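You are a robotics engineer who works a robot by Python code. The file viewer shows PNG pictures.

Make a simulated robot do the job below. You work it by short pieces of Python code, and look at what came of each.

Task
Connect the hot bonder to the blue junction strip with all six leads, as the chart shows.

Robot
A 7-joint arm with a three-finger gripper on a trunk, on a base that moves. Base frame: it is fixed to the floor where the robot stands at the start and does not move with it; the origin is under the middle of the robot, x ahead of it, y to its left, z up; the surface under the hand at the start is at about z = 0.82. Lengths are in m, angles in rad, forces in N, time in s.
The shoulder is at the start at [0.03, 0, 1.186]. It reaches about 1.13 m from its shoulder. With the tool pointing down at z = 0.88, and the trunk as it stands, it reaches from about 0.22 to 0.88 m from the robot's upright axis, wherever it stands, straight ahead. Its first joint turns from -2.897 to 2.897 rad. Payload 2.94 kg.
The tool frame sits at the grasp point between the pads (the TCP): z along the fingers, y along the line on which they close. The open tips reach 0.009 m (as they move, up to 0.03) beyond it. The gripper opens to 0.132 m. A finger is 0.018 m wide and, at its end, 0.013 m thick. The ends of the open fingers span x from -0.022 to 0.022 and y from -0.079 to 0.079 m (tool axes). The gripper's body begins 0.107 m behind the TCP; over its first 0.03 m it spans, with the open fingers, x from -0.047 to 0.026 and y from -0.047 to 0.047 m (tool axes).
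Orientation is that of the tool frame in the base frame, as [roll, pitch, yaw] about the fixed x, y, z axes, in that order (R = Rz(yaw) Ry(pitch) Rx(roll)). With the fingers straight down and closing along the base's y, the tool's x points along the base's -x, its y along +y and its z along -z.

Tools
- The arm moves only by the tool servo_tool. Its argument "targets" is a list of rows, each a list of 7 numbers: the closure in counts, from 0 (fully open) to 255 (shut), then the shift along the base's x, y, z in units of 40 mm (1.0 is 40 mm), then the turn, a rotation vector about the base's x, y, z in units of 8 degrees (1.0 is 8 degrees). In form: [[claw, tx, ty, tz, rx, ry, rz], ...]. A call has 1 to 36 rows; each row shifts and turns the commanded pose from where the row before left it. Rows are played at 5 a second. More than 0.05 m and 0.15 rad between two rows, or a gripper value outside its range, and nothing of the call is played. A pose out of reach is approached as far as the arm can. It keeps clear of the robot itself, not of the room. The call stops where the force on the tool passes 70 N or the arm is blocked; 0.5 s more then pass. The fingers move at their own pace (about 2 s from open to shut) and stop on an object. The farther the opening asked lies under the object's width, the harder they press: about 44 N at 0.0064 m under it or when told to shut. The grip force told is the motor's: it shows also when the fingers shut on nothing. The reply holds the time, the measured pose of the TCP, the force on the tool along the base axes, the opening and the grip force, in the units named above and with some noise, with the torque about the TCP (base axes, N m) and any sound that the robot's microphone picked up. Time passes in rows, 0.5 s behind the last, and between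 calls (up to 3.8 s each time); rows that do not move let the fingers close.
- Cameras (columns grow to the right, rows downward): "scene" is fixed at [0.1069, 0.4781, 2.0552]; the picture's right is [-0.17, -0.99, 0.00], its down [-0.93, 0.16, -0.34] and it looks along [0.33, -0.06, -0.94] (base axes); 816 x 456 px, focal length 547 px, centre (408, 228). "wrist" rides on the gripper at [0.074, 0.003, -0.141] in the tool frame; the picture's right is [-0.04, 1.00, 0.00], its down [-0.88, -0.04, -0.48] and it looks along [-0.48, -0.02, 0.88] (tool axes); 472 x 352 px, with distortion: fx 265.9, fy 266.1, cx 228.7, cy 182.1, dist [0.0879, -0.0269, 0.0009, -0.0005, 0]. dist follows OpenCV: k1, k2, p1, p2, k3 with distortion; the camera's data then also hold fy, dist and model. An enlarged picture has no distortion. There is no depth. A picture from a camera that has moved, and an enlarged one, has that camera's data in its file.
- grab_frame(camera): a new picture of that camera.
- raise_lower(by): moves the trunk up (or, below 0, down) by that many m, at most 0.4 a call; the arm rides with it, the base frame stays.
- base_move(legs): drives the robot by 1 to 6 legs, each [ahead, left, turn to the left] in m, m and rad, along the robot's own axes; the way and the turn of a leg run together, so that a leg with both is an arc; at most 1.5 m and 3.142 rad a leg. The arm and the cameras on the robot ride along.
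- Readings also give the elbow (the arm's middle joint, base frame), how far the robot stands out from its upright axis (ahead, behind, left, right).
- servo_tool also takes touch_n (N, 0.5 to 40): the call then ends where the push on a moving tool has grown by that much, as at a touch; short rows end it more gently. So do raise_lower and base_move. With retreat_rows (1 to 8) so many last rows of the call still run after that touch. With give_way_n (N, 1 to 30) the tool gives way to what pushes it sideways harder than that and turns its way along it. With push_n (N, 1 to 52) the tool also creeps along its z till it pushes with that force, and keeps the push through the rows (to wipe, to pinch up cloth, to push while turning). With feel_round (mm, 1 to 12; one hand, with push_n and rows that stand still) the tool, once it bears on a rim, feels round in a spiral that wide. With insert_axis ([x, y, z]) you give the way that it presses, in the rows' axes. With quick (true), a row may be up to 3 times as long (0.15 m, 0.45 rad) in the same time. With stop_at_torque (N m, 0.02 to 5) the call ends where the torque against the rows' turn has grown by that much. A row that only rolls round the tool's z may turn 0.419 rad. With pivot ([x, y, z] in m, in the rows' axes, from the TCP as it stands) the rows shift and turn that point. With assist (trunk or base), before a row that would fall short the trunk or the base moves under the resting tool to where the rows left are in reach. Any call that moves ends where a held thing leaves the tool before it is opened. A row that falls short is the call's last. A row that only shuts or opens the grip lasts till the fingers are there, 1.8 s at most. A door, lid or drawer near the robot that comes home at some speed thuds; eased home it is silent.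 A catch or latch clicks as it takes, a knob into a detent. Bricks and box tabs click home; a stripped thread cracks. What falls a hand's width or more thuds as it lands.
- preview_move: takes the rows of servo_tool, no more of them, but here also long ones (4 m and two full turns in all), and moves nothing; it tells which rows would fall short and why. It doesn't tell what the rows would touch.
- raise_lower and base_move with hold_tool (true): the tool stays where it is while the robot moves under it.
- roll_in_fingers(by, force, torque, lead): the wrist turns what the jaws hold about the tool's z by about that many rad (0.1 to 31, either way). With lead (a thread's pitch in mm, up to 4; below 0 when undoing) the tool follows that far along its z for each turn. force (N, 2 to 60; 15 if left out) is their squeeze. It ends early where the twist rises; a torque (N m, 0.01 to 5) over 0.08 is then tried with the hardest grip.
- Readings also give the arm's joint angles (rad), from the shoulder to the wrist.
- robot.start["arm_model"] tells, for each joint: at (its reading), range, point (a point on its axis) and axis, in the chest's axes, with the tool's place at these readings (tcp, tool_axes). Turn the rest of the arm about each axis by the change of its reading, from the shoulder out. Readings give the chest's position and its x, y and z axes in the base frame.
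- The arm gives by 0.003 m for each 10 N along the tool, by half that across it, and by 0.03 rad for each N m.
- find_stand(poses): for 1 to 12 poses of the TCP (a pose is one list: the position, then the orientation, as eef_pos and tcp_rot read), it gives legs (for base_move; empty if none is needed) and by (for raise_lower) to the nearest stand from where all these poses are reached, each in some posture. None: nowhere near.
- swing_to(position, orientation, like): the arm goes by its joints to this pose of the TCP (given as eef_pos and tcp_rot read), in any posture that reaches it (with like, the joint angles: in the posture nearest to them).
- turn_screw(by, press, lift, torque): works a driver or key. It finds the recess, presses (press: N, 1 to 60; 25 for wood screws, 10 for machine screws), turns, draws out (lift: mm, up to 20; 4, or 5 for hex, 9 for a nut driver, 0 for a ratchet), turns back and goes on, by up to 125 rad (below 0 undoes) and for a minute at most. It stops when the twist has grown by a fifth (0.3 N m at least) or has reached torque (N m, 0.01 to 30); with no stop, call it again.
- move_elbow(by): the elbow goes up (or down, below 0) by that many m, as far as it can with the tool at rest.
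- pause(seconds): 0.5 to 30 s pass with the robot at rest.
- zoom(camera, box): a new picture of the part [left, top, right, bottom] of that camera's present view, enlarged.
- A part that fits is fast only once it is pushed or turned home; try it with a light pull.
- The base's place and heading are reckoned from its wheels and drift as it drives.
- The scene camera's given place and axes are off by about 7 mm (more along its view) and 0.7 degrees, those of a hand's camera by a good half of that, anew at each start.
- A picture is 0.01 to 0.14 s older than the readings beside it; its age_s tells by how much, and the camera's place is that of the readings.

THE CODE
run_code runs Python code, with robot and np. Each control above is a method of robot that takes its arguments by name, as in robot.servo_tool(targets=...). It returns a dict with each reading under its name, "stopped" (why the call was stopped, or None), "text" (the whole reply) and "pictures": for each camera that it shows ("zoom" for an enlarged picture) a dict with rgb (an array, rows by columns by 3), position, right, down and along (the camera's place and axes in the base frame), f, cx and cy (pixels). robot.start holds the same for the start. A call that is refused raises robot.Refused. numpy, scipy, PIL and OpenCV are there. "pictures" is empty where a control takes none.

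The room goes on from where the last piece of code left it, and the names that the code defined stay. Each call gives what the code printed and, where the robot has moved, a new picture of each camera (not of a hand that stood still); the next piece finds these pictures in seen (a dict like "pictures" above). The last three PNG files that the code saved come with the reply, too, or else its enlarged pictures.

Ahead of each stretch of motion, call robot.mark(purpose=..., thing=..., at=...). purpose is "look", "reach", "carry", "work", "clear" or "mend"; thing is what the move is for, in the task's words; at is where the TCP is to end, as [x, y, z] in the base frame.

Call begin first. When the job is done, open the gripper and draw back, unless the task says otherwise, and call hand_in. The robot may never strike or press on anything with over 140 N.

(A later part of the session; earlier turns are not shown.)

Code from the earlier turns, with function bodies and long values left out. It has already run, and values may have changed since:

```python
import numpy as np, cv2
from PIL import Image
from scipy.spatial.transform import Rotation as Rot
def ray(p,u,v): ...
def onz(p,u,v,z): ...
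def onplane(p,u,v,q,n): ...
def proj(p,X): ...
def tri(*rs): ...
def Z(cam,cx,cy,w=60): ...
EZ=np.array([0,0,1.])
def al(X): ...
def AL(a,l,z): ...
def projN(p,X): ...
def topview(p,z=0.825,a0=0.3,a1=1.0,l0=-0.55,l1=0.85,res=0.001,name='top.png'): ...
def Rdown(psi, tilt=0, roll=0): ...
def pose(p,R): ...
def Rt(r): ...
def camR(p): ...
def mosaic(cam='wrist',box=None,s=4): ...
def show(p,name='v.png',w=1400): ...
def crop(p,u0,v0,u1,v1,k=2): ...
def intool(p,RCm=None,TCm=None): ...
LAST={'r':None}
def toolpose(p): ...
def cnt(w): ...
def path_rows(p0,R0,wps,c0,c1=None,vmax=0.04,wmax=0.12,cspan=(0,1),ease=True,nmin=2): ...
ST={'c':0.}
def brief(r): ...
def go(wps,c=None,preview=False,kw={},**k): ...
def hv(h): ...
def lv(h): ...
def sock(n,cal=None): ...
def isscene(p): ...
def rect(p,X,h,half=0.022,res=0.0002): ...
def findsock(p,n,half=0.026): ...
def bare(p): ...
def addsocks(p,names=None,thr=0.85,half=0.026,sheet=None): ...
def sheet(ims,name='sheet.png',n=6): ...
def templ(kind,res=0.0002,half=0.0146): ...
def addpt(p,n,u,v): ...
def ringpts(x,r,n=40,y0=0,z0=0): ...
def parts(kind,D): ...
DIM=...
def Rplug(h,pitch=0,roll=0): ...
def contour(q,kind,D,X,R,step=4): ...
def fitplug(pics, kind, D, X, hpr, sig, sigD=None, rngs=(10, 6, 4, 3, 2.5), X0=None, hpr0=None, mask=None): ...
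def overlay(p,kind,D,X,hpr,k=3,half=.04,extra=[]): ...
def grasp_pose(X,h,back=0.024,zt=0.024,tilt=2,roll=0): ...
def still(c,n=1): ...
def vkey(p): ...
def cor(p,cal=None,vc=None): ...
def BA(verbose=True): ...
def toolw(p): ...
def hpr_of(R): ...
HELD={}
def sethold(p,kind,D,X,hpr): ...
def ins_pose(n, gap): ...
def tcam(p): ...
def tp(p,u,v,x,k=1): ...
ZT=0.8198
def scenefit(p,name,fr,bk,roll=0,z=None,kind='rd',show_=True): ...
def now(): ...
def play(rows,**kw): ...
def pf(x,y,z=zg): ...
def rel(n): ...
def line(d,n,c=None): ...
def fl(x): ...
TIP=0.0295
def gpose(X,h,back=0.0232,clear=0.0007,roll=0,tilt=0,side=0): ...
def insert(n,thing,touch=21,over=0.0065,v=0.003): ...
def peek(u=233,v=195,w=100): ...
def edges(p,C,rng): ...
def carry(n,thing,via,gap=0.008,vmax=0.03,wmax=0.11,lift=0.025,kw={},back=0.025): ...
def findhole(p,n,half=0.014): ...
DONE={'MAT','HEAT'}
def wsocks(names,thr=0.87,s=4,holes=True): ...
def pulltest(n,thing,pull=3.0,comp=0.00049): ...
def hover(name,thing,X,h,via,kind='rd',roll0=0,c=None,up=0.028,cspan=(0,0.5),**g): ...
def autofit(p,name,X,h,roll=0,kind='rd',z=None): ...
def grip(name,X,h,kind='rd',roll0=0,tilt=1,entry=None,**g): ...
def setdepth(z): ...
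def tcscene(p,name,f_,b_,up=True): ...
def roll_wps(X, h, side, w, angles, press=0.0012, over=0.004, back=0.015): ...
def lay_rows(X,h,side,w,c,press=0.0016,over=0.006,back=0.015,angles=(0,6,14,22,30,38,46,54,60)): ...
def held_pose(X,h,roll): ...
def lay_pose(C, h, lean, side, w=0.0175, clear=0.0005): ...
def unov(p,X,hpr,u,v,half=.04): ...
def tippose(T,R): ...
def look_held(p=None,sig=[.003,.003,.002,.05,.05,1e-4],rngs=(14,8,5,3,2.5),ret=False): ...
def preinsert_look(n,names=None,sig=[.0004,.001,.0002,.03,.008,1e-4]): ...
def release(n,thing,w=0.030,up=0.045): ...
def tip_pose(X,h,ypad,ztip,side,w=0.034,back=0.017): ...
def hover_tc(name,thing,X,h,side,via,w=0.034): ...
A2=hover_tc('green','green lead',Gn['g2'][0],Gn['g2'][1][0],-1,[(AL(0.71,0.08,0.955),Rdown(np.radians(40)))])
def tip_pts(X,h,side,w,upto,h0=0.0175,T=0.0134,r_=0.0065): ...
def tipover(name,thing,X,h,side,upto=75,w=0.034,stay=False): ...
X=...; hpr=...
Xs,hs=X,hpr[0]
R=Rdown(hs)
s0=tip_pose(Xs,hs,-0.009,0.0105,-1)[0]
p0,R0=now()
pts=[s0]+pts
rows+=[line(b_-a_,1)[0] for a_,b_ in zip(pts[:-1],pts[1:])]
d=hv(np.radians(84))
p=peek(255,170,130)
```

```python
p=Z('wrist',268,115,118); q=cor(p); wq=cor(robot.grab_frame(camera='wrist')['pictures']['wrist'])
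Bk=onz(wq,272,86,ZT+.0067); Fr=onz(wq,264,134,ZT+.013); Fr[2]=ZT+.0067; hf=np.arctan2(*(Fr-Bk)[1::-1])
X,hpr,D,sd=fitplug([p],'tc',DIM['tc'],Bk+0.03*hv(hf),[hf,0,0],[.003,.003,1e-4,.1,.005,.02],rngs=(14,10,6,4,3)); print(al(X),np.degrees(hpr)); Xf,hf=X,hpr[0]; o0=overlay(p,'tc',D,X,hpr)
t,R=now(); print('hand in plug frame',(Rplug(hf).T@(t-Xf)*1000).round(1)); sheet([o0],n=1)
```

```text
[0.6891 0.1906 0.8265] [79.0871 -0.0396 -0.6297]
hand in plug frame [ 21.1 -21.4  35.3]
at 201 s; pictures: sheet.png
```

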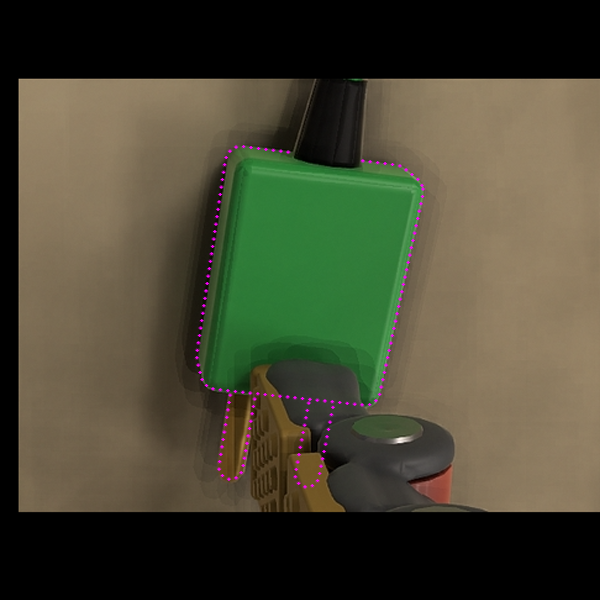

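```python
def pl(X,h,x,y,ztip): q_=X+x*hv(h)+y*lv(h); q_[2]=ZT+TIP+ztip; return q_
Rf=Rdown(hf); p0,R0=now(); cmd0=p0-0.0015*EZ
robot.mark(purpose='reach',thing='green lead',at=fl(pl(Xf,hf,-0.0232,0,0)))
rows=line(0.0040*EZ,1)+path_rows(cmd0+0.004*EZ,R0,[(pl(Xf,hf,-0.0232,-0.022,0.0160),Rf)],ST['c'],vmax=0.008,ease=False)
r=play(rows+still(ST['c'],1)); print('tip height',(now()[0][2]-ZT-TIP)*1000); p=peek(255,175,130)
```

```text
t 203.6 al [0.6937 0.1592 0.8661] head 79.0 zaxis [ 0.004  0.007 -1.   ] F(a,l,z) [ 0.8 -0.2  0. ] T [ 0.01 -0.02 -0.03] open 0.0338 grip 0.0 | stopped: None
   > joints allow a turn about the tool's z of: [4.014, -1.92]
tip height 16.799665767432053
at 204 s; pictures: scene, wrist, v.png
```

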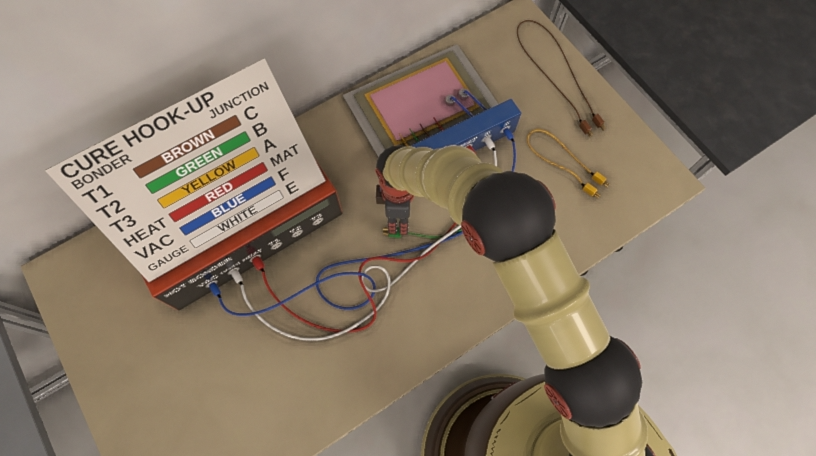

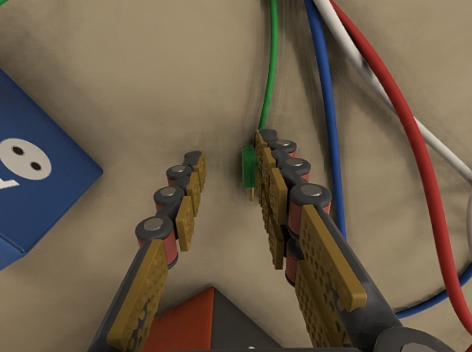

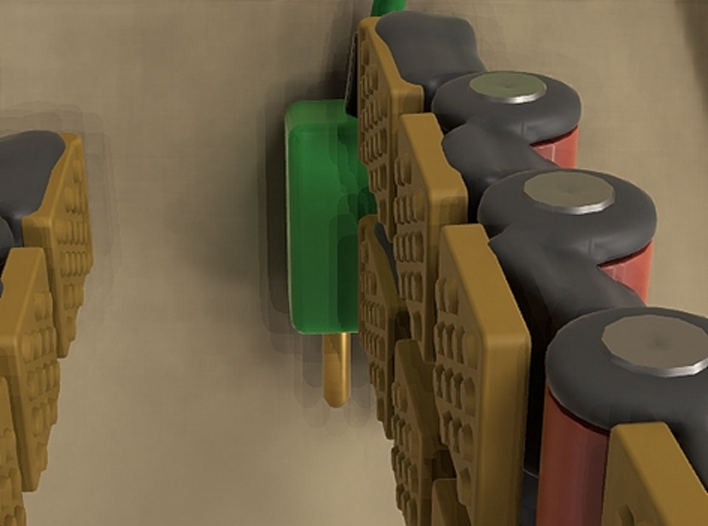

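```python
r=go([(pl(Xf,hf,-0.0232,0,0.017),Rdown(hf,np.radians(1)))],vmax=0.008,ease=False)
p=Z('wrist',233,180,118)
X,hpr,D,sd=fitplug([p],'tc',DIM['tc'],Xf,[hf,0,0],[.003,.003,.001,.1,.02,.2],rngs=(14,10,6,4,3,2.5)); print(al(X),np.degrees(hpr)); sheet([overlay(p,'tc',D,X,hpr)],n=1)
```

```text
t 204.7 al [0.6757 0.1719 0.8663] head 79.1 zaxis [ 0.006  0.014 -1.   ] F(a,l,z) [ 0.9 -0.3  0.5] T [ 0.02 -0.04 -0.02] open 0.0338 grip 0.1 | stopped: None
   > joints allow a turn about the tool's z of: [4.014, -1.92]
   err mm [-0.1  0.4  0. ] deg [-0.19 -0.14 -0.03] rows 3 q [-0.003, 0.621, 0.333, 1.618, 0.023, 0.552, -0.99]
[0.6905 0.1903 0.8257] [78.3959  2.467  -0.568 ]
at 205 s; pictures: scene, wrist, sheet.png
```

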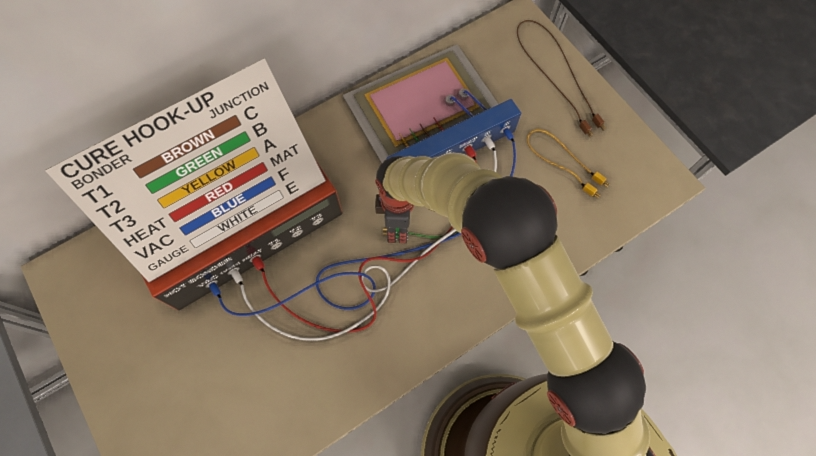

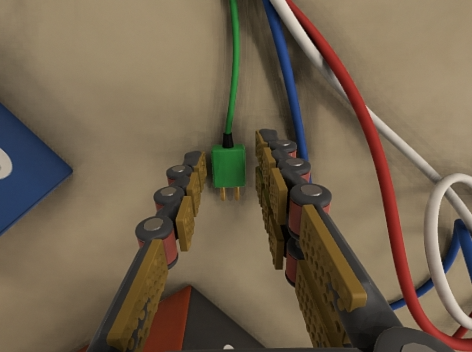

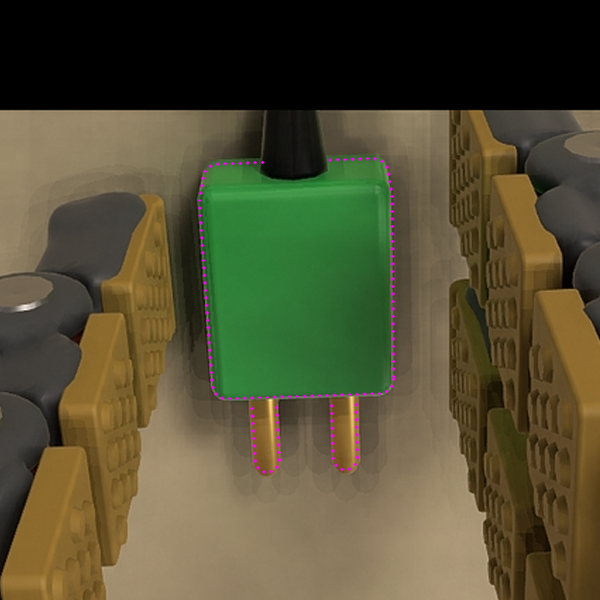

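```python
Xf=X.copy(); Xf[2]=ZT+0.0065
X,hpr,D,sd=fitplug([p],'tc',DIM['tc'],Xf,[hpr[0],0,0],[.003,.003,1e-4,.1,1e-3,1e-3],sigD=.0007,rngs=(6,4,3,2.5)); print(al(X),np.degrees(hpr),(D*1000).round(2))
DIM['tc']=[.030,.024,.013,.0142,.0018,.0018]
X,hpr,D,sd=fitplug([p],'tc',DIM['tc'],X,hpr,[.003,.003,1e-4,.1,1e-3,1e-3],rngs=(4,3,2.5)); print(al(X),np.degrees(hpr)); Xf,hf=X,hpr[0]
wq=cor(robot.grab_frame(camera='wrist')['pictures']['wrist'])
gp=np.array([Rplug(hf).T@(onz(wq,u,v,ZT+.003)-Xf)*1000 for u,v in [(293,105),(298,130),(301,150)]]); print(gp.round(1))
if gp[:,1].min()>34:
    o1=grip('green',Xf,hf,kind='tc',back=0.0232); sheet([o1],n=1)
```

```text
[0.6902 0.1898 0.8263] [78.5358  0.0024 -0.0015] [30.28 23.66 12.4  15.1   1.77  1.84]
[0.6901 0.1897 0.8263] [78.4086  0.0082 -0.0036]
[[-56.7  44.3  -3.5]
 [-39.4  49.2  -3.5]
 [-24.3  52.8  -3.5]]
t 206.7 al [0.6768 0.1709 0.8505] head 78.5 zaxis [ 0.004  0.021 -1.   ] F(a,l,z) [-1.  -0.   1.7] T [ 0.    0.11 -0.01] open 0.0338 grip 0.4 | stopped: stopped in row 7: the force on the tool changed by as much as was asked; the commanded pose now lies on the row's line, as far along as the tool got
   > joints allow a turn about the tool's z of: [4.014, -1.92]
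   > stopped in row 7: the force on the tool changed by as much as was asked; the commanded pose now lies on the row's line, as far along as the tool got
   off the planned grip pose, mm [0.6 0.  0.8]
t 208.1 al [0.677  0.1709 0.8506] head 78.5 zaxis [ 0.004  0.02  -1.   ] F(a,l,z) [ 0.1 -0.  -0.6] T [-0.01  0.03 -0.02] open 0.024 grip 43.3 | stopped: None
   > mean force: [-0.25, -0.28, 0.41]
   > joints allow a turn about the tool's z of: [4.014, -1.92]
[]
   expected in hand [-22.4   0.   24.8]
in hand mm [-23.9  -0.3  25.1] axis [-1.    -0.001  0.016] side [-0.001  1.     0.016]
   plug at [0.6912 0.1906 0.8254] [78.5  0.1 -0.9] sd [0.16 0.04 0.26] [0.1 0.3 0.6]
at 208 s; pictures: scene, wrist, sheet.png
```

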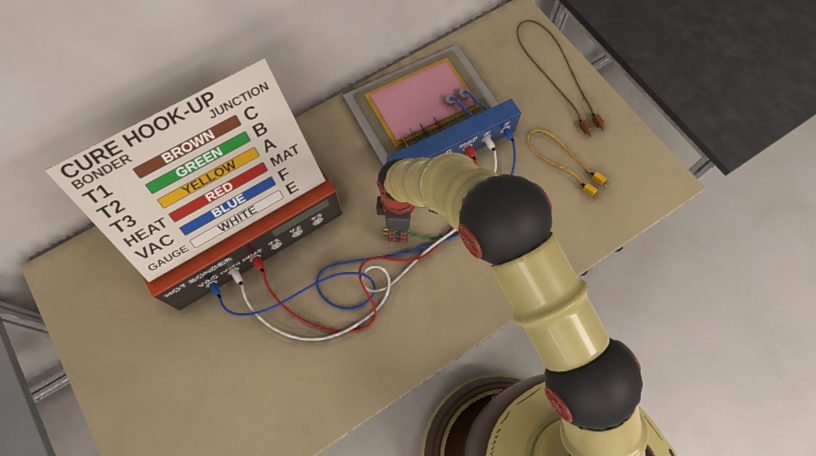

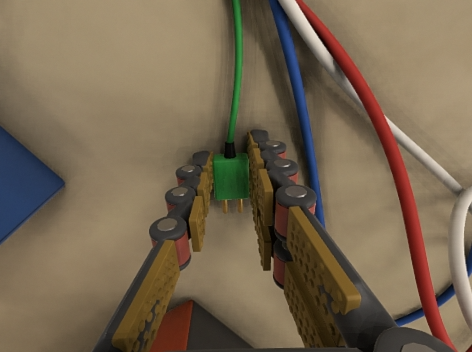

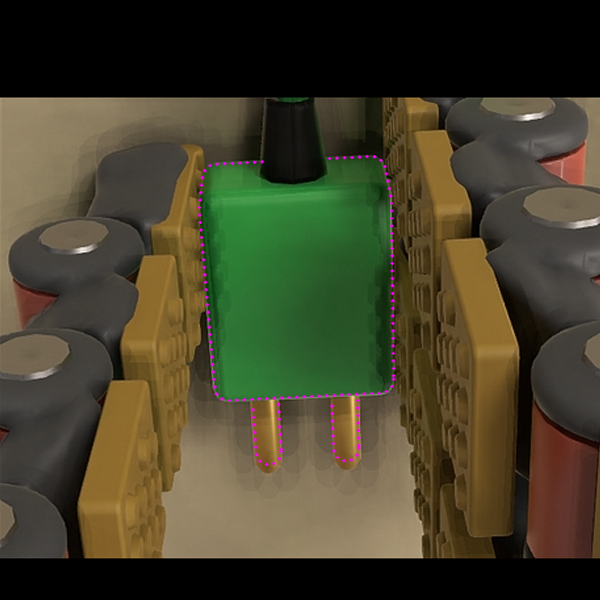

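```python
DIM['tc']=[.0302,.0237,.0126,.0151,.00178,.00184]; HELD['D']=DIM['tc']; setdepth(0.0236); print(HELD['x'])
o1=look_held(sig=[.001,.001,.0002,.03,.004,1e-4])
r=carry('T2','green lead',[(AL(0.70,0.29,0.905),Rdown(np.radians(48),np.radians(1)))],vmax=0.02,gap=0.008,back=0.015,lift=0.022)
sheet([o1,preinsert_look('T2')],n=2)
```

```text
[-0.023  -0.0003  0.0236]
in hand mm [-23.2  -0.3  23.7] axis [-1.     0.001  0.015] side [0.001 1.    0.015]
   plug at [0.6908 0.19   0.8267] [78.6  0.2 -0.9] sd [0.11 0.03 0.16] [0.1 0.2 0.5]
t 211.8 al [0.7408 0.3754 0.8878] head 24.6 zaxis [ 0.011  0.021 -1.   ] F(a,l,z) [-1.6 -0.9  0.3] T [ 0.   -0.02  0.05] open 0.024 grip 43.2 | stopped: None
   > joints allow a turn about the tool's z of: [2.618, -3.142]
rows 16 q [-0.3, 0.771, 0.246, 1.356, 0.014, 0.738, 0.267]
[('T2', 0.94)]
in hand mm [-23.4  -0.3  24. ] axis [-1.     0.004  0.012] side [0.004 1.    0.015]
   plug at [0.7638 0.3759 0.864 ] [24.9  0.4  0.1] sd [0.11 0.03 0.16] [0.1 0.3 0.5]
   tip vs T2 in,left,up mm [-9.6 -0.9 -0.5] angles [0.5 0.4 0.1]
at 212 s; pictures: scene, wrist, sheet.png
```

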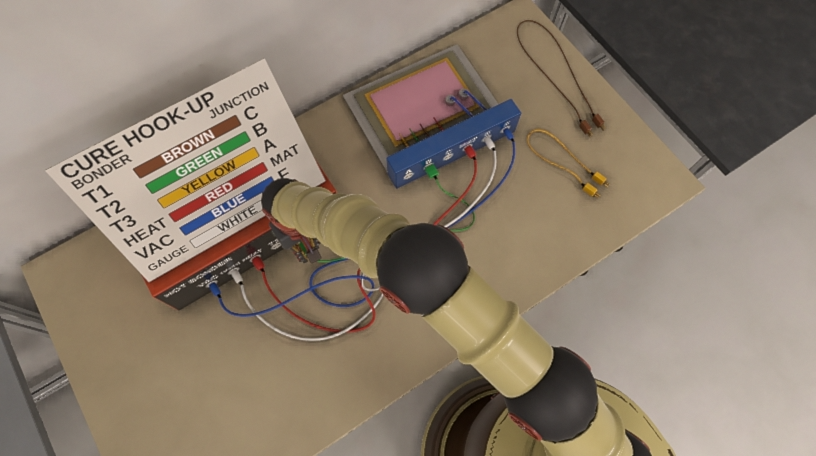

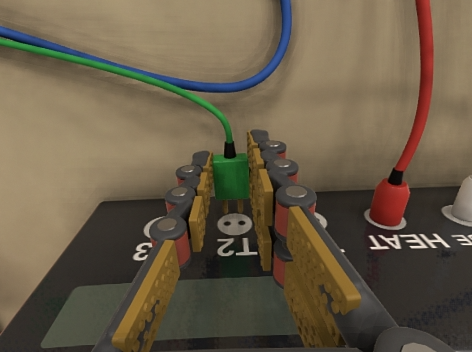

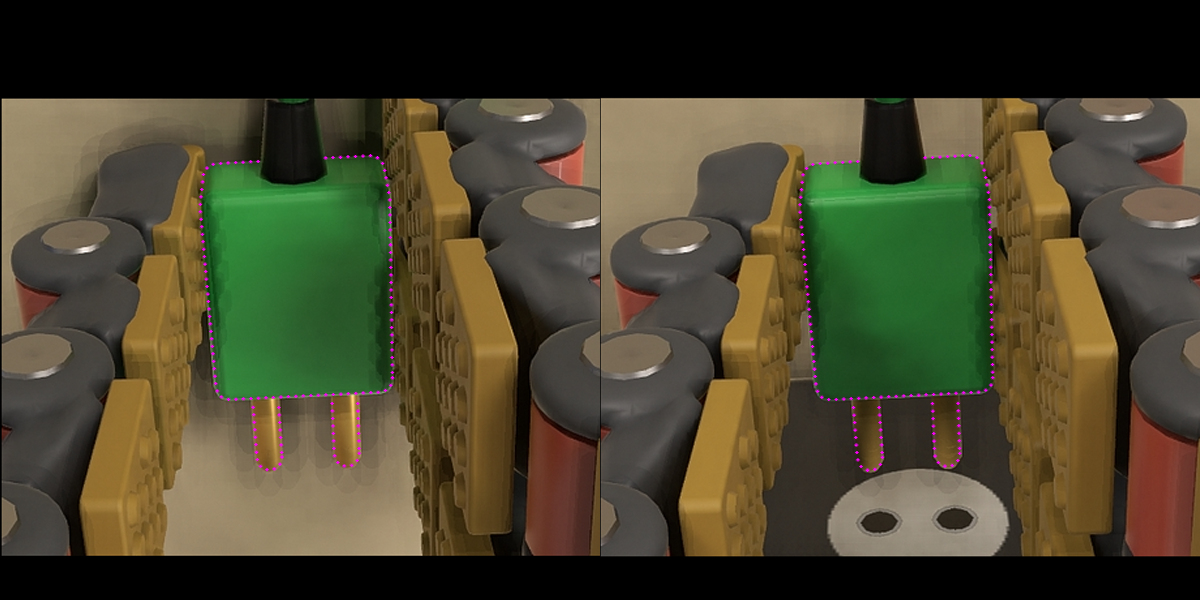

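```python
setdepth(0.0237)
r=insert('T2','green lead',over=0.0062,touch=19)
if 'snap' in r['text']:
    DONE.add('T2'); pulltest('T2','green lead',comp=0.00048); peek()
s1=Z('scene',594,184,70); show(s1,'s1.png')
```

```text
t 215.2 al [0.7646 0.3765 0.8874] head 24.0 zaxis [-0.     0.011 -1.   ] F(a,l,z) [-3.2 -0.4  2.1] T [-0.03  0.14  0.04] open 0.024 grip 44.1 | stopped: stopped in row 13: the force on the tool changed by as much as was asked; the commanded pose now lies on the row's line, as far along as the tool got
   > joints allow a turn about the tool's z of: [2.618, -3.142]
   > heard: snap
   > stopped in row 13: the force on the tool changed by as much as was asked; the commanded pose now lies on the row's line, as far along as the tool got
[('T3*', 0.9, (np.float64(-1.44), np.float64(-1.39)))]
   tip vs T2 in,left,up mm [15.1  0.2 -0.9] angles [-0.1 -0.6 -0.3]
t 216.2 al [0.7633 0.3769 0.8871] head 24.0 zaxis [ 0.013  0.018 -1.   ] F(a,l,z) [ 6.5 -3.2 -3.5] T [-0.11  0.13  0.02] open 0.024 grip 43.9 | stopped: None
   > mean force: [6.45, -0.49, -3.12]
   > joints allow a turn about the tool's z of: [2.618, -3.142]
   tip vs T2 in,left,up mm [13.6 -0.2 -0.6] angles [-0.2  0.4 -0.3]
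at 216 s; pictures: scene, wrist, v.png, s1.png
```

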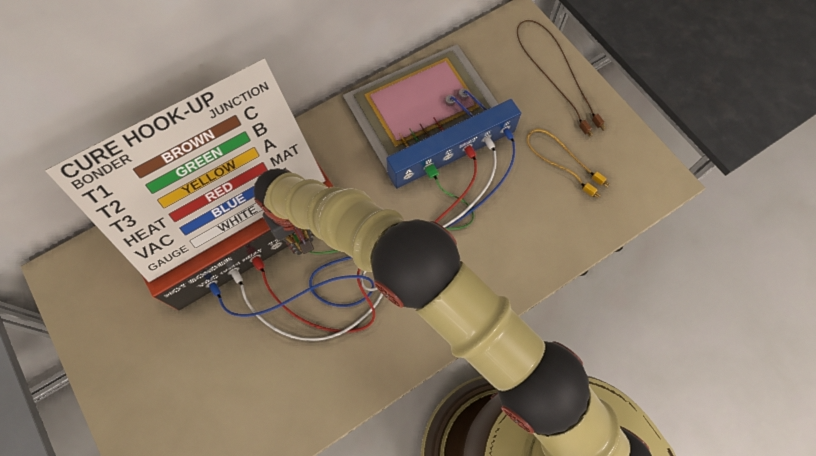

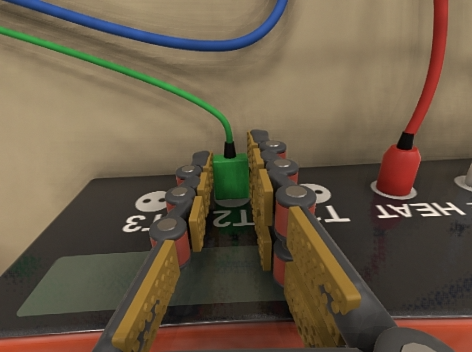

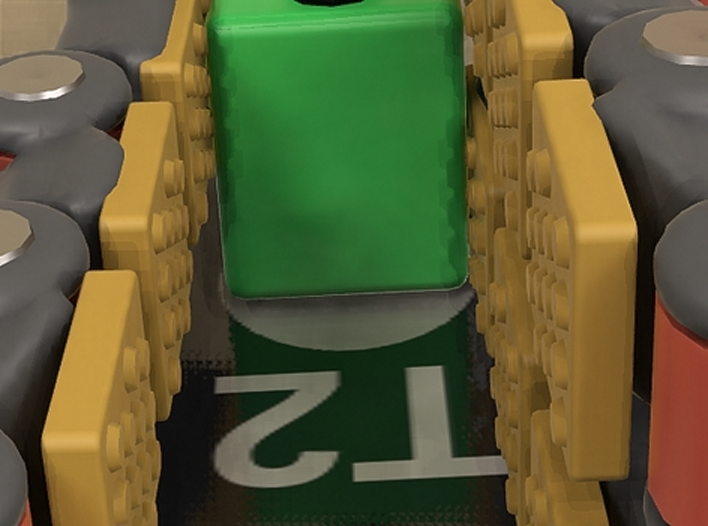

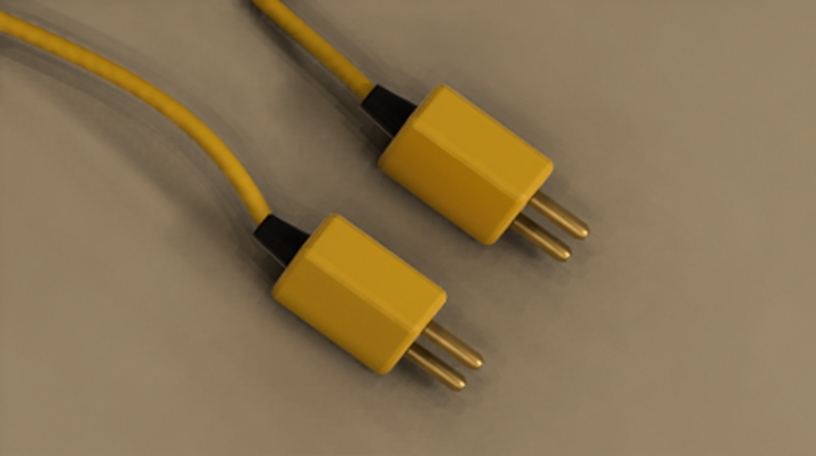

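```python
pa=Z('wrist',233,200,79); h=sock('T2')[1]
robot.mark(purpose='work',thing='green lead',at=fl(ins_pose('T2',-0.015)[0]))
r=play(line(0.0075*hv(h)+0.0008*EZ-0.0005*lv(h),4)+still(ST['c'],1)); pb=Z('wrist',233,200,79)
F=-np.array(r['wrist_force'])@hv(h)
r=play(line(-(F-0.5)*0.00036*hv(h)-0.0008*EZ,2)+still(ST['c'],2)); pc=Z('wrist',233,200,79)
Image.fromarray(np.hstack([pa['rgb'],pb['rgb'],pc['rgb']])).save('cmp.png')
```

```text
t 217.3 al [0.7646 0.3768 0.8872] head 24.0 zaxis [-0.     0.011 -1.   ] F(a,l,z) [-11.4  -1.2   3. ] T [-0.05  0.26  0.01] open 0.024 grip 43.8 | stopped: None
   > joints allow a turn about the tool's z of: [2.618, -3.142]
t 218.2 al [0.7626 0.3768 0.8868] head 24.1 zaxis [ 0.005  0.016 -1.   ] F(a,l,z) [-4.6 -1.5  1.5] T [-0.07  0.21  0.04] open 0.024 grip 44.2 | stopped: None
   > mean force: [-3.82, -3.6, 2.09]
   > joints allow a turn about the tool's z of: [2.618, -3.142]
at 218 s; pictures: scene, wrist, cmp.png
```

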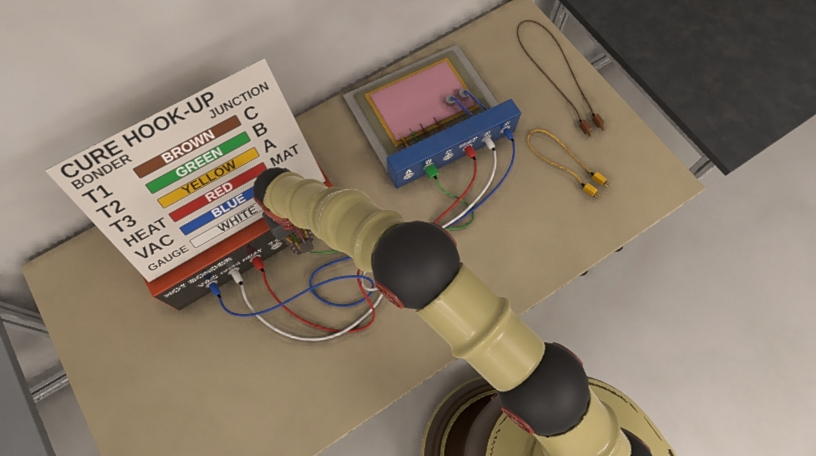

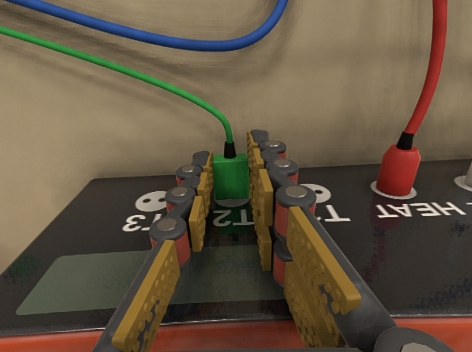

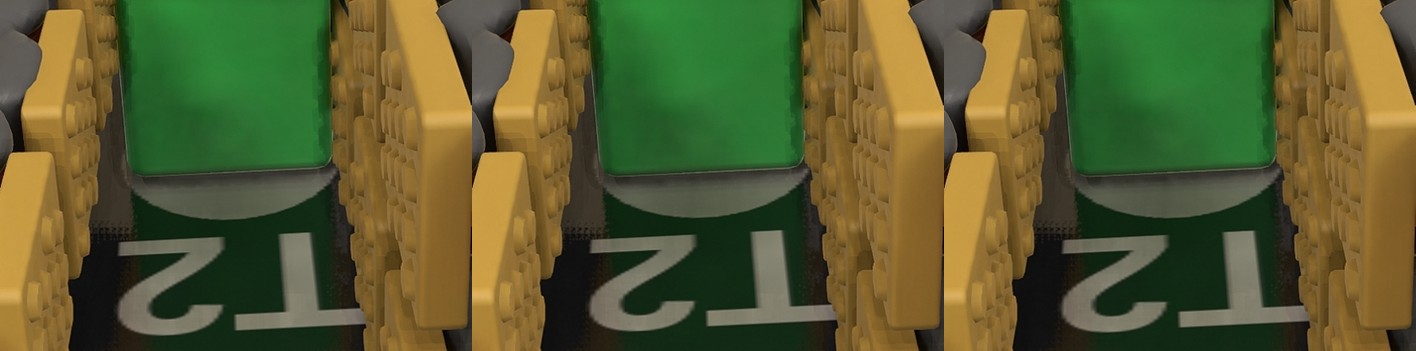

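```python
def release(n,thing,w=0.030,up=0.045):
    h=sock(n)[1]; F=-np.array(LAST['r']['wrist_force'])@hv(h); p0,R0=now(); ax=-R0[:,2]; end=p0+up*ax-0.008*hv(h)
    robot.mark(purpose='clear',thing=thing,at=fl(end))
    rows=(line(-(F+0.5)*0.00045*hv(h),1) if F>1.5 else [])+still(cnt(w),1)+path_rows(p0,R0,[(p0+0.4*up*ax-0.002*hv(h),R0),(end,R0)],cnt(w),vmax=0.025)
    return play(rows)
Y={'b':tcscene(s1,'yellow',(521,205),(412,124)),'a':tcscene(s1,'yellow',(416,334),(303,252))}
release('T2','green lead',w=0.032)
def hover_tc(name,thing,X,h,side,via,w=0.032,back=0.015,**k):
    Ph,Rh=tip_pose(X,h,-0.009,0.036,side,w,back)
    robot.mark(purpose='reach',thing=thing,at=fl(tip_pose(X,h,-0.009,0.012,side,w,back)[0]))
    wp=via+[(Ph+0.04*EZ,Rh),(Ph,Rh)]; p0,R0=now(); rows=path_rows(p0,R0,wp,ST['c'],cnt(w),**k); pv=robot.preview_move(targets=rows)['text']
    if 'every row' not in pv: print(pv); return None
    r=go(wp,c=cnt(w),**k)
    p=Z('wrist',233-8*side,163,118); return autofit(p,name,X,h,np.pi/2,'tc')
A2=hover_tc('yellow','yellow lead',Y['b'][0],Y['b'][1][0],+1,[(AL(0.71,0.31,1.0),Rdown(np.radians(4))),(AL(0.60,0.0,1.02),Rdown(np.radians(-62))),(AL(0.53,-0.27,0.96),Rdown(np.radians(-124)))],wmax=0.135)
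sheet([Y['b'][2],Y['a'][2],A2[2]],n=3)
```

```text
yellow [ 0.5132 -0.3279  0.8316] [-140.5    0.1   89.4]
yellow [ 0.5019 -0.2895  0.8317] [-139.9    0.    89.3]
t 220.3 al [0.753  0.377  0.9323] head 24.0 zaxis [ 0.015  0.02  -1.   ] F(a,l,z) [0.3 0.6 0. ] T [-0.01 -0.02  0.  ] open 0.032 grip 0.1 | stopped: None
   > joints allow a turn about the tool's z of: [2.618, -3.142]
t 226.3 al [ 0.5307 -0.3316  0.885 ] head -140.7 zaxis [ 0.004  0.001 -1.   ] F(a,l,z) [ 0.3 -0.3  0.7] T [ 0.02 -0.01 -0.04] open 0.032 grip 0.0 | stopped: None
   > joints allow a turn about the tool's z of: [0.873, -5.061]
   err mm [ 1.1 -1.  -0.3] deg [ 0.06 -0.21 -0.24] rows 25 q [0.826, 0.721, 0.319, 1.353, 0.005, 0.742, 2.033]
yellow [ 0.5144 -0.3285  0.8316] [-140.    -0.    89.5]
at 226 s; pictures: scene, wrist, sheet.png
```

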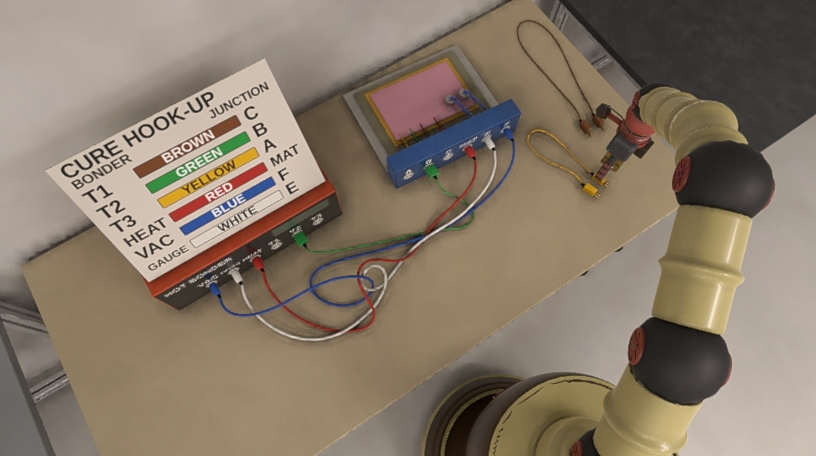

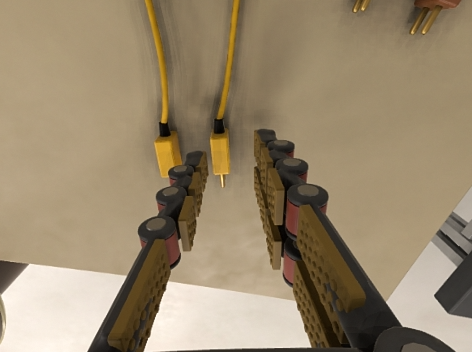

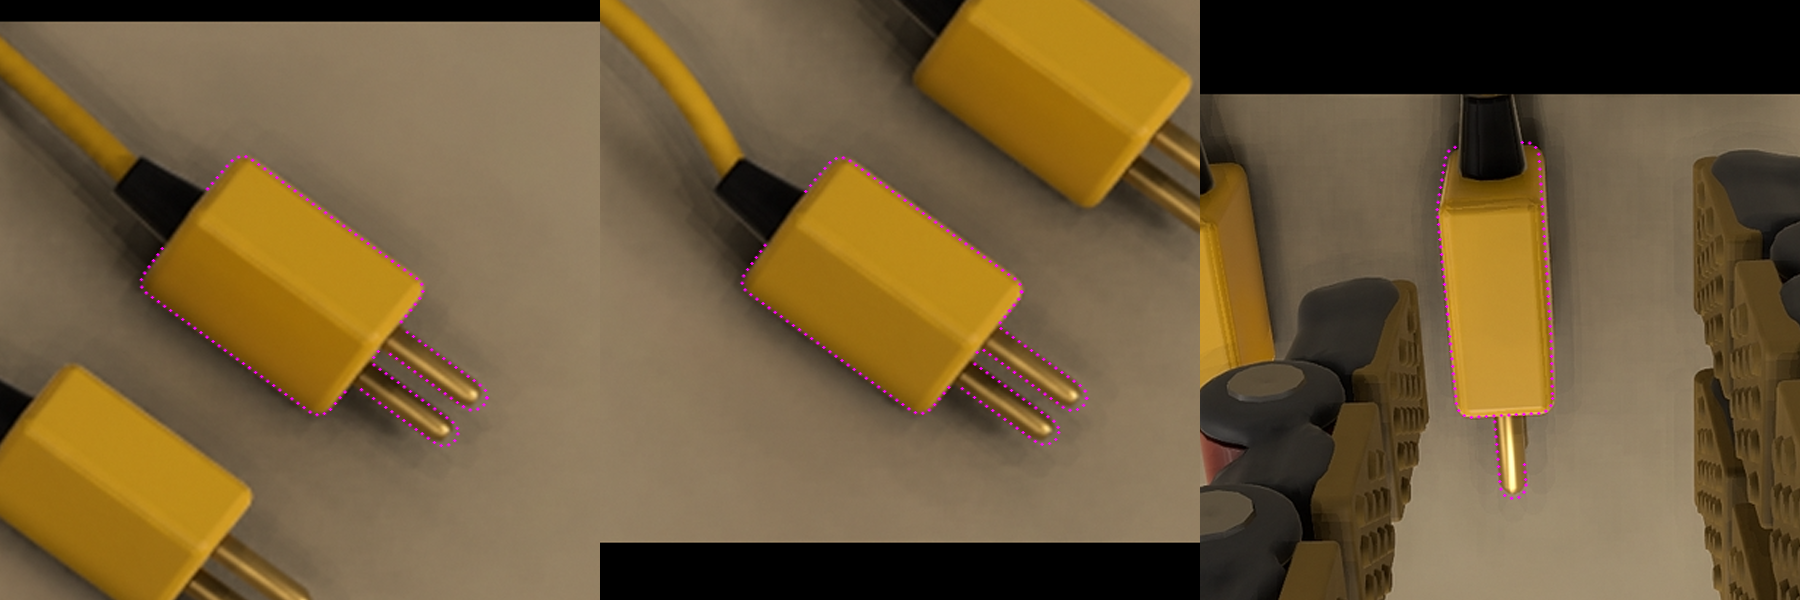

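```python
def tip_pts(X,h,side,w,upto,back=0.015,h0=0.0175,T=0.013,r_=0.0065):
    out=[]
    for d in np.arange(0,upto+0.1,upto/round(upto/11.25)):
        t=np.radians(d); s=-(T+r_)*np.cos(t)+h0*np.sin(t); z=(T+r_)*np.sin(t)+h0*np.cos(t)
        extra=0.0015*np.interp(d,[0,12,45,75,90],[0,1,1,0,-0.55])
        out.append(tip_pose(X,h,T/2+s+r_,z-r_+extra,side,w,back)[0])
    return out
def layflat(thing,X,h,side,w=0.032,back=0.015):
    pts=tip_pts(X,h,side,w,90,back); R=Rdown(h); s0=tip_pose(X,h,-0.009,0.0105,side,w,back)[0]; p0,R0=now()
    robot.mark(purpose='work',thing=thing,at=fl(pts[-1]))
    rows=path_rows(p0,R0,[(s0+0.017*EZ,R),(s0,R)],ST['c'],vmax=0.007,ease=False); pts=[s0]+pts
    rows+=[line(b_-a_,1)[0] for a_,b_ in zip(pts[:-1],pts[1:])]
    r=play(rows+still(ST['c'],2)); print('tip height',(now()[0][2]-ZT-TIP)*1000); return r
r=layflat('yellow lead',A2[0],A2[1][0],+1); p=peek(200,165,160); s1=Z('scene',594,180,80); show(s1,'s1.png')
```

```text
t 229.4 al [ 0.5426 -0.3684  0.8619] head -140.2 zaxis [ 0.     0.003 -1.   ] F(a,l,z) [-0.4  0.7  2.4] T [ 0.1   0.02 -0.06] open 0.032 grip 1.0 | stopped: None
   > mean force: [0.3, 0.89, 2.7]
   > joints allow a turn about the tool's z of: [0.873, -4.887]
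tip height 12.620642141559307
at 229 s; pictures: scene, wrist, v.png, s1.png
```

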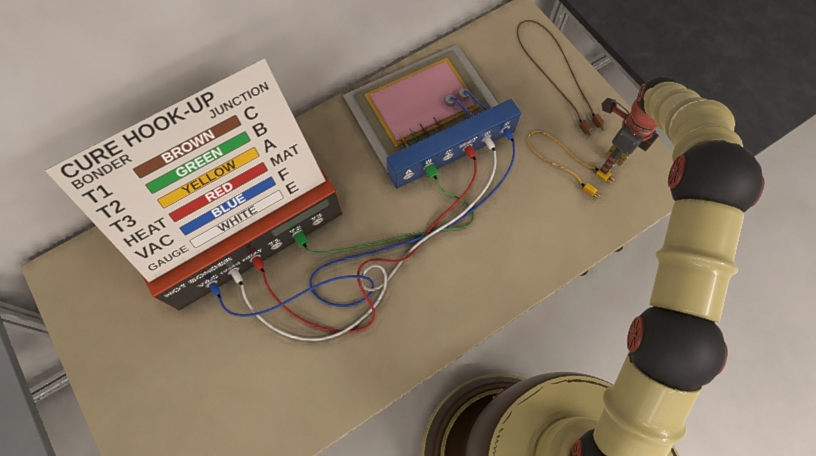

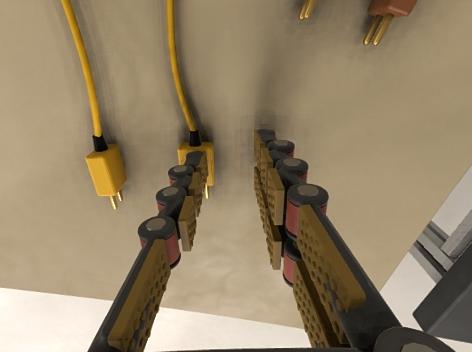

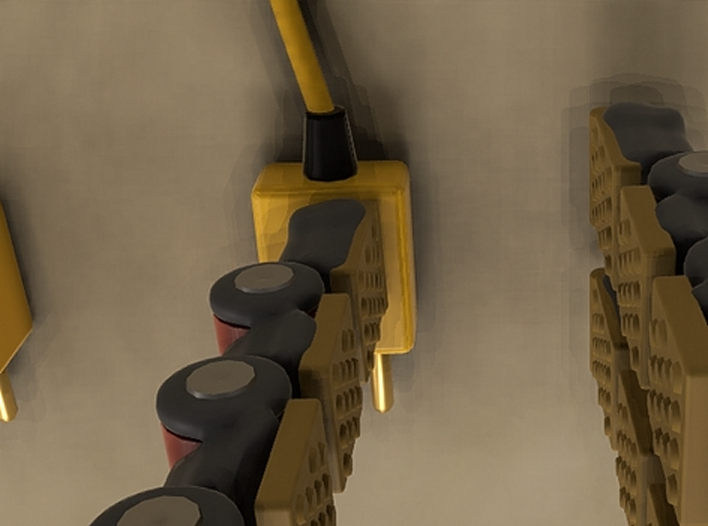

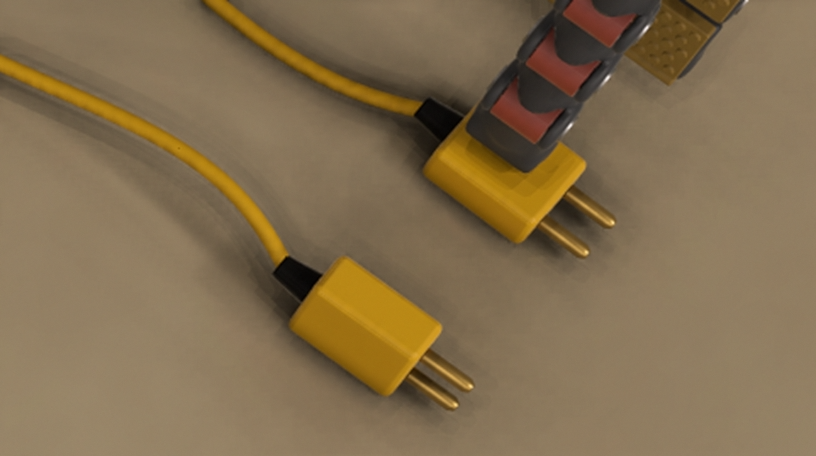

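```python
q=cor(s1); F_=onz(q,555,204,ZT+.0065); B_=onz(q,452,135,ZT+.0065); hf=np.arctan2(*(F_-B_)[1::-1])
X,hpr,D,sd=fitplug([s1],'tc',DIM['tc'],F_,[hf,0,0],[.003,.003,1e-4,.1,.003,.01],rngs=(12,8,6,4,3)); print(al(X),np.degrees(hpr)); Xf,hf=X,hpr[0]; o0=overlay(s1,'tc',D,X,hpr)
def over_flat(thing,Xf,hf):
    p0,R0=now(); cmd0=p0-max(LAST['r']['wrist_force'][2],0)*0.0003*EZ; up=ZT+TIP+0.0165-cmd0[2]
    robot.mark(purpose='reach',thing=thing,at=fl(pl(Xf,hf,-0.0232,0,0)))
    rows=line(up*EZ,1)+path_rows(cmd0+up*EZ,R0,[(pl(Xf,hf,-0.0232,0,0.017),Rdown(hf,np.radians(1)))],ST['c'],vmax=0.007,ease=False)
    r=play(rows); p=Z('wrist',233,180,118)
    X,hpr,D,sd=fitplug([p],'tc',DIM['tc'],Xf,[hf,0,0],[.003,.003,.0003,.1,.005,.2],rngs=(14,10,6,4,3,2.5)); print(al(X),np.degrees(hpr)); return X,hpr,overlay(p,'tc',D,X,hpr)
A3=over_flat('yellow lead',Xf,hf); sheet([o0,A3[2]],n=2)
```

```text
[ 0.5178 -0.3483  0.8263] [-141.4169    0.0204    0.0498]
t 230.7 al [ 0.5413 -0.3418  0.8659] head -141.3 zaxis [-0.016 -0.009 -1.   ] F(a,l,z) [-0.3 -0.4  0.3] T [ 0.02  0.02 -0.02] open 0.032 grip 0.0 | stopped: None
   > joints allow a turn about the tool's z of: [0.873, -5.061]
[ 0.514  -0.3464  0.8263] [-138.8247   -0.0454  -31.029 ]
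at 231 s; pictures: scene, wrist, sheet.png
```

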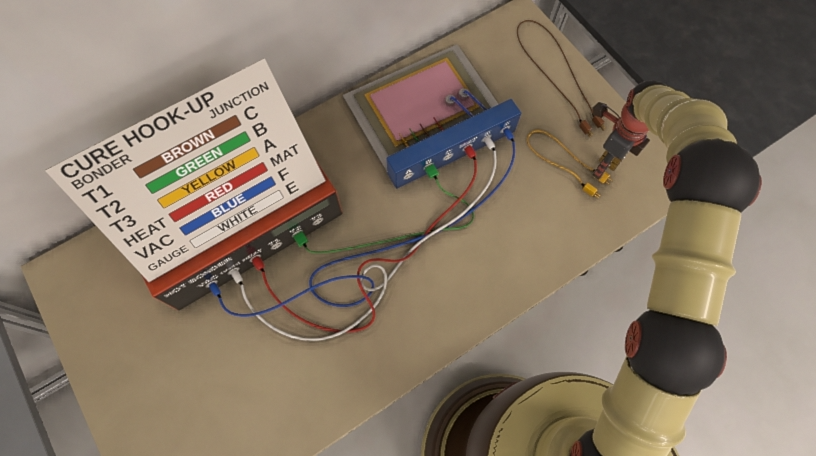

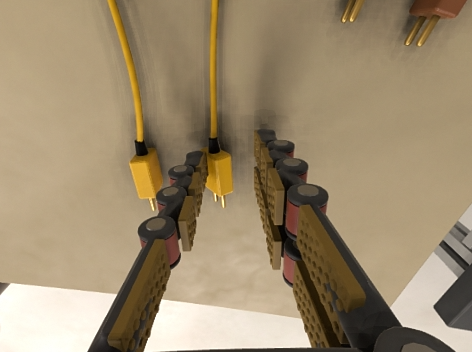

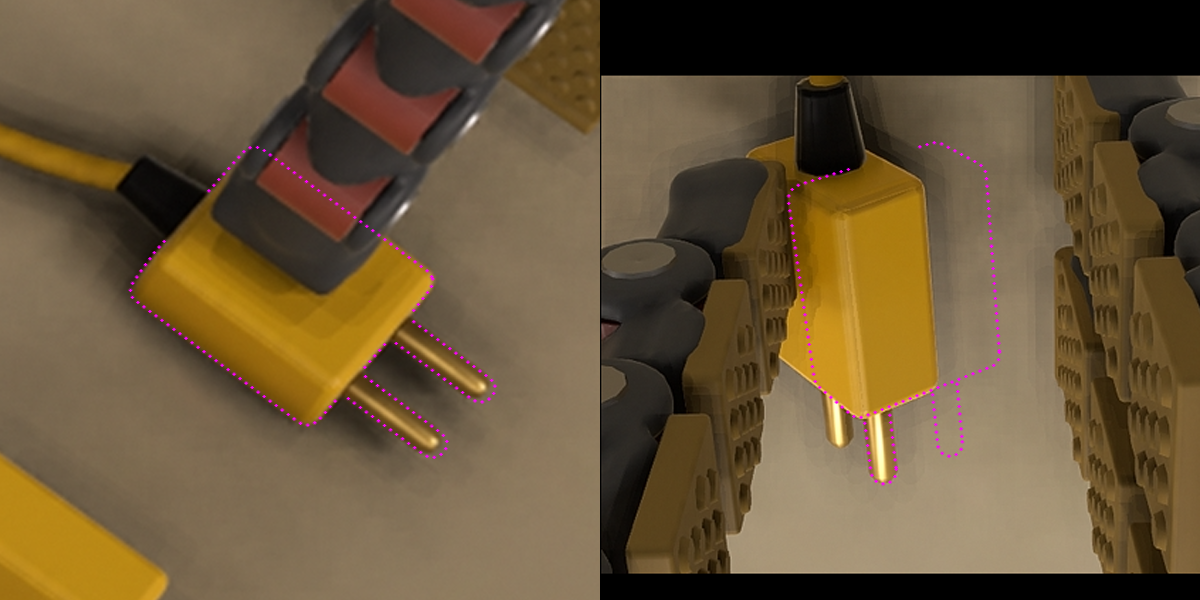

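```python
p=Z('wrist',222,175,118); t,R=now()
X0=Xf-0.0105*lv(hf); X0[2]=ZT+0.0135
X,hpr,D,sd=fitplug([p],'tc',DIM['tc'],X0,[hf,0,np.radians(60)],[.003,.004,.001,.1,.005,.2],rngs=(20,14,10,6,4,3,2.5)); print(al(X),np.degrees(hpr)); o0=overlay(p,'tc',D,X,hpr)
Rp=Rplug(*hpr); piv=X+Rp@np.array([0,-0.012,-0.0065]); print('pivot height',(piv[2]-ZT)*1000)
cen=Rplug(hpr[0]).T@(t+R@np.array([0,-0.016-0.0065,TIP-0.0065])-piv); print('thumb centre from pivot',cen*1000)
sheet([o0],n=1)
```

```text
[ 0.5162 -0.3381  0.8322] [-140.2936    0.0155   63.1449]
pivot height -1.28254867752986
thumb centre from pivot [-22.9938 -13.003   23.9743]
at 231 s; pictures: sheet.png
```

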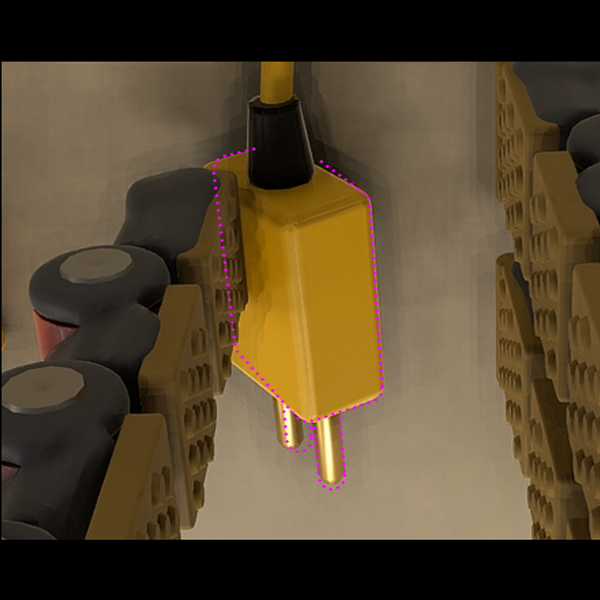

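```python
def epose(Xc,h,side,who,y,z,w,lam,back=0.0232):
    # Xc: front middle of the flat plug; y counts towards the rising edge (side=+1: the plug's left). who: 'push' or 'hold' pad edge at (y,z)
    lam=np.radians(lam); R=Rdown(h,roll=side*lam); s=1 if who=='push' else -1
    ym,zm=y+s*w/2*np.cos(lam),z+s*w/2*np.sin(lam); T=Xc-back*hv(h)+side*ym*lv(h); T=T.copy(); T[2]=ZT+zm
    return T-R@np.array([0,0,TIP]),R
def chain(p0,R0,steps):
    rows=[]
    for (P,R),w in steps:
        rows.append([cnt(w)]+fl((P-p0)/0.04)+fl(np.degrees(Rot.from_matrix(R@R0.T).as_rotvec())/8)); p0,R0=P,R
    return rows
hf=hpr[0]; Xc=piv+0.012*lv(hf); Xc[2]=ZT+0.0065
t,R=now(); e0=Rplug(hf).T@(t+R@np.array([0,-0.016,TIP])-Xc); print('thumb edge y,z',e0[1]*1000,(e0[2]+0.0065)*1000)
path=[(-15.0,18.3,2),(-11,19.2,4),(-6.5,18.8,6),(-2.0,17.3,8),(2.0,15.3,10),(4.5,13.6,10)]
steps=[(epose(Xc,hf,1,'push',y/1000,z/1000,0.032,l_),0.032) for y,z,l_ in path]
robot.mark(purpose='mend',thing='yellow lead',at=fl(steps[-1][0][0]))
r=play(chain(t,R,steps)+still(ST['c'],1)); p=peek(215,175,130); s1=Z('scene',600,178,60)
X,hpr,D,sd=fitplug([s1],'tc',DIM['tc'],Xc+0.002*lv(hf),[hf,0,0],[.003,.004,1e-4,.1,.003,.01],rngs=(24,16,12,8,6,4,3)); print(al(X),np.degrees(hpr),(Rplug(hf).T@(X-Xc)*1000).round(1)); sheet([overlay(s1,'tc',D,X,hpr),overlay(p,'tc',D,X,hpr)],n=2)
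```

```text
thumb edge y,z -18.527527769794354 16.171523137785407
t 232.8 al [ 0.546  -0.3585  0.8654] head -140.0 zaxis [ 0.112 -0.135 -0.985] F(a,l,z) [-0.4 -0.1  1. ] T [0.02 0.05 0.02] open 0.0314 grip 0.0 | stopped: None
   > joints allow a turn about the tool's z of: [0.698, -5.061]
[ 0.5194 -0.3499  0.8263] [-133.1203   -0.0215   -0.0326] [ 0.2 -0.2 -0. ]
at 233 s; pictures: scene, wrist, v.png, sheet.png
```

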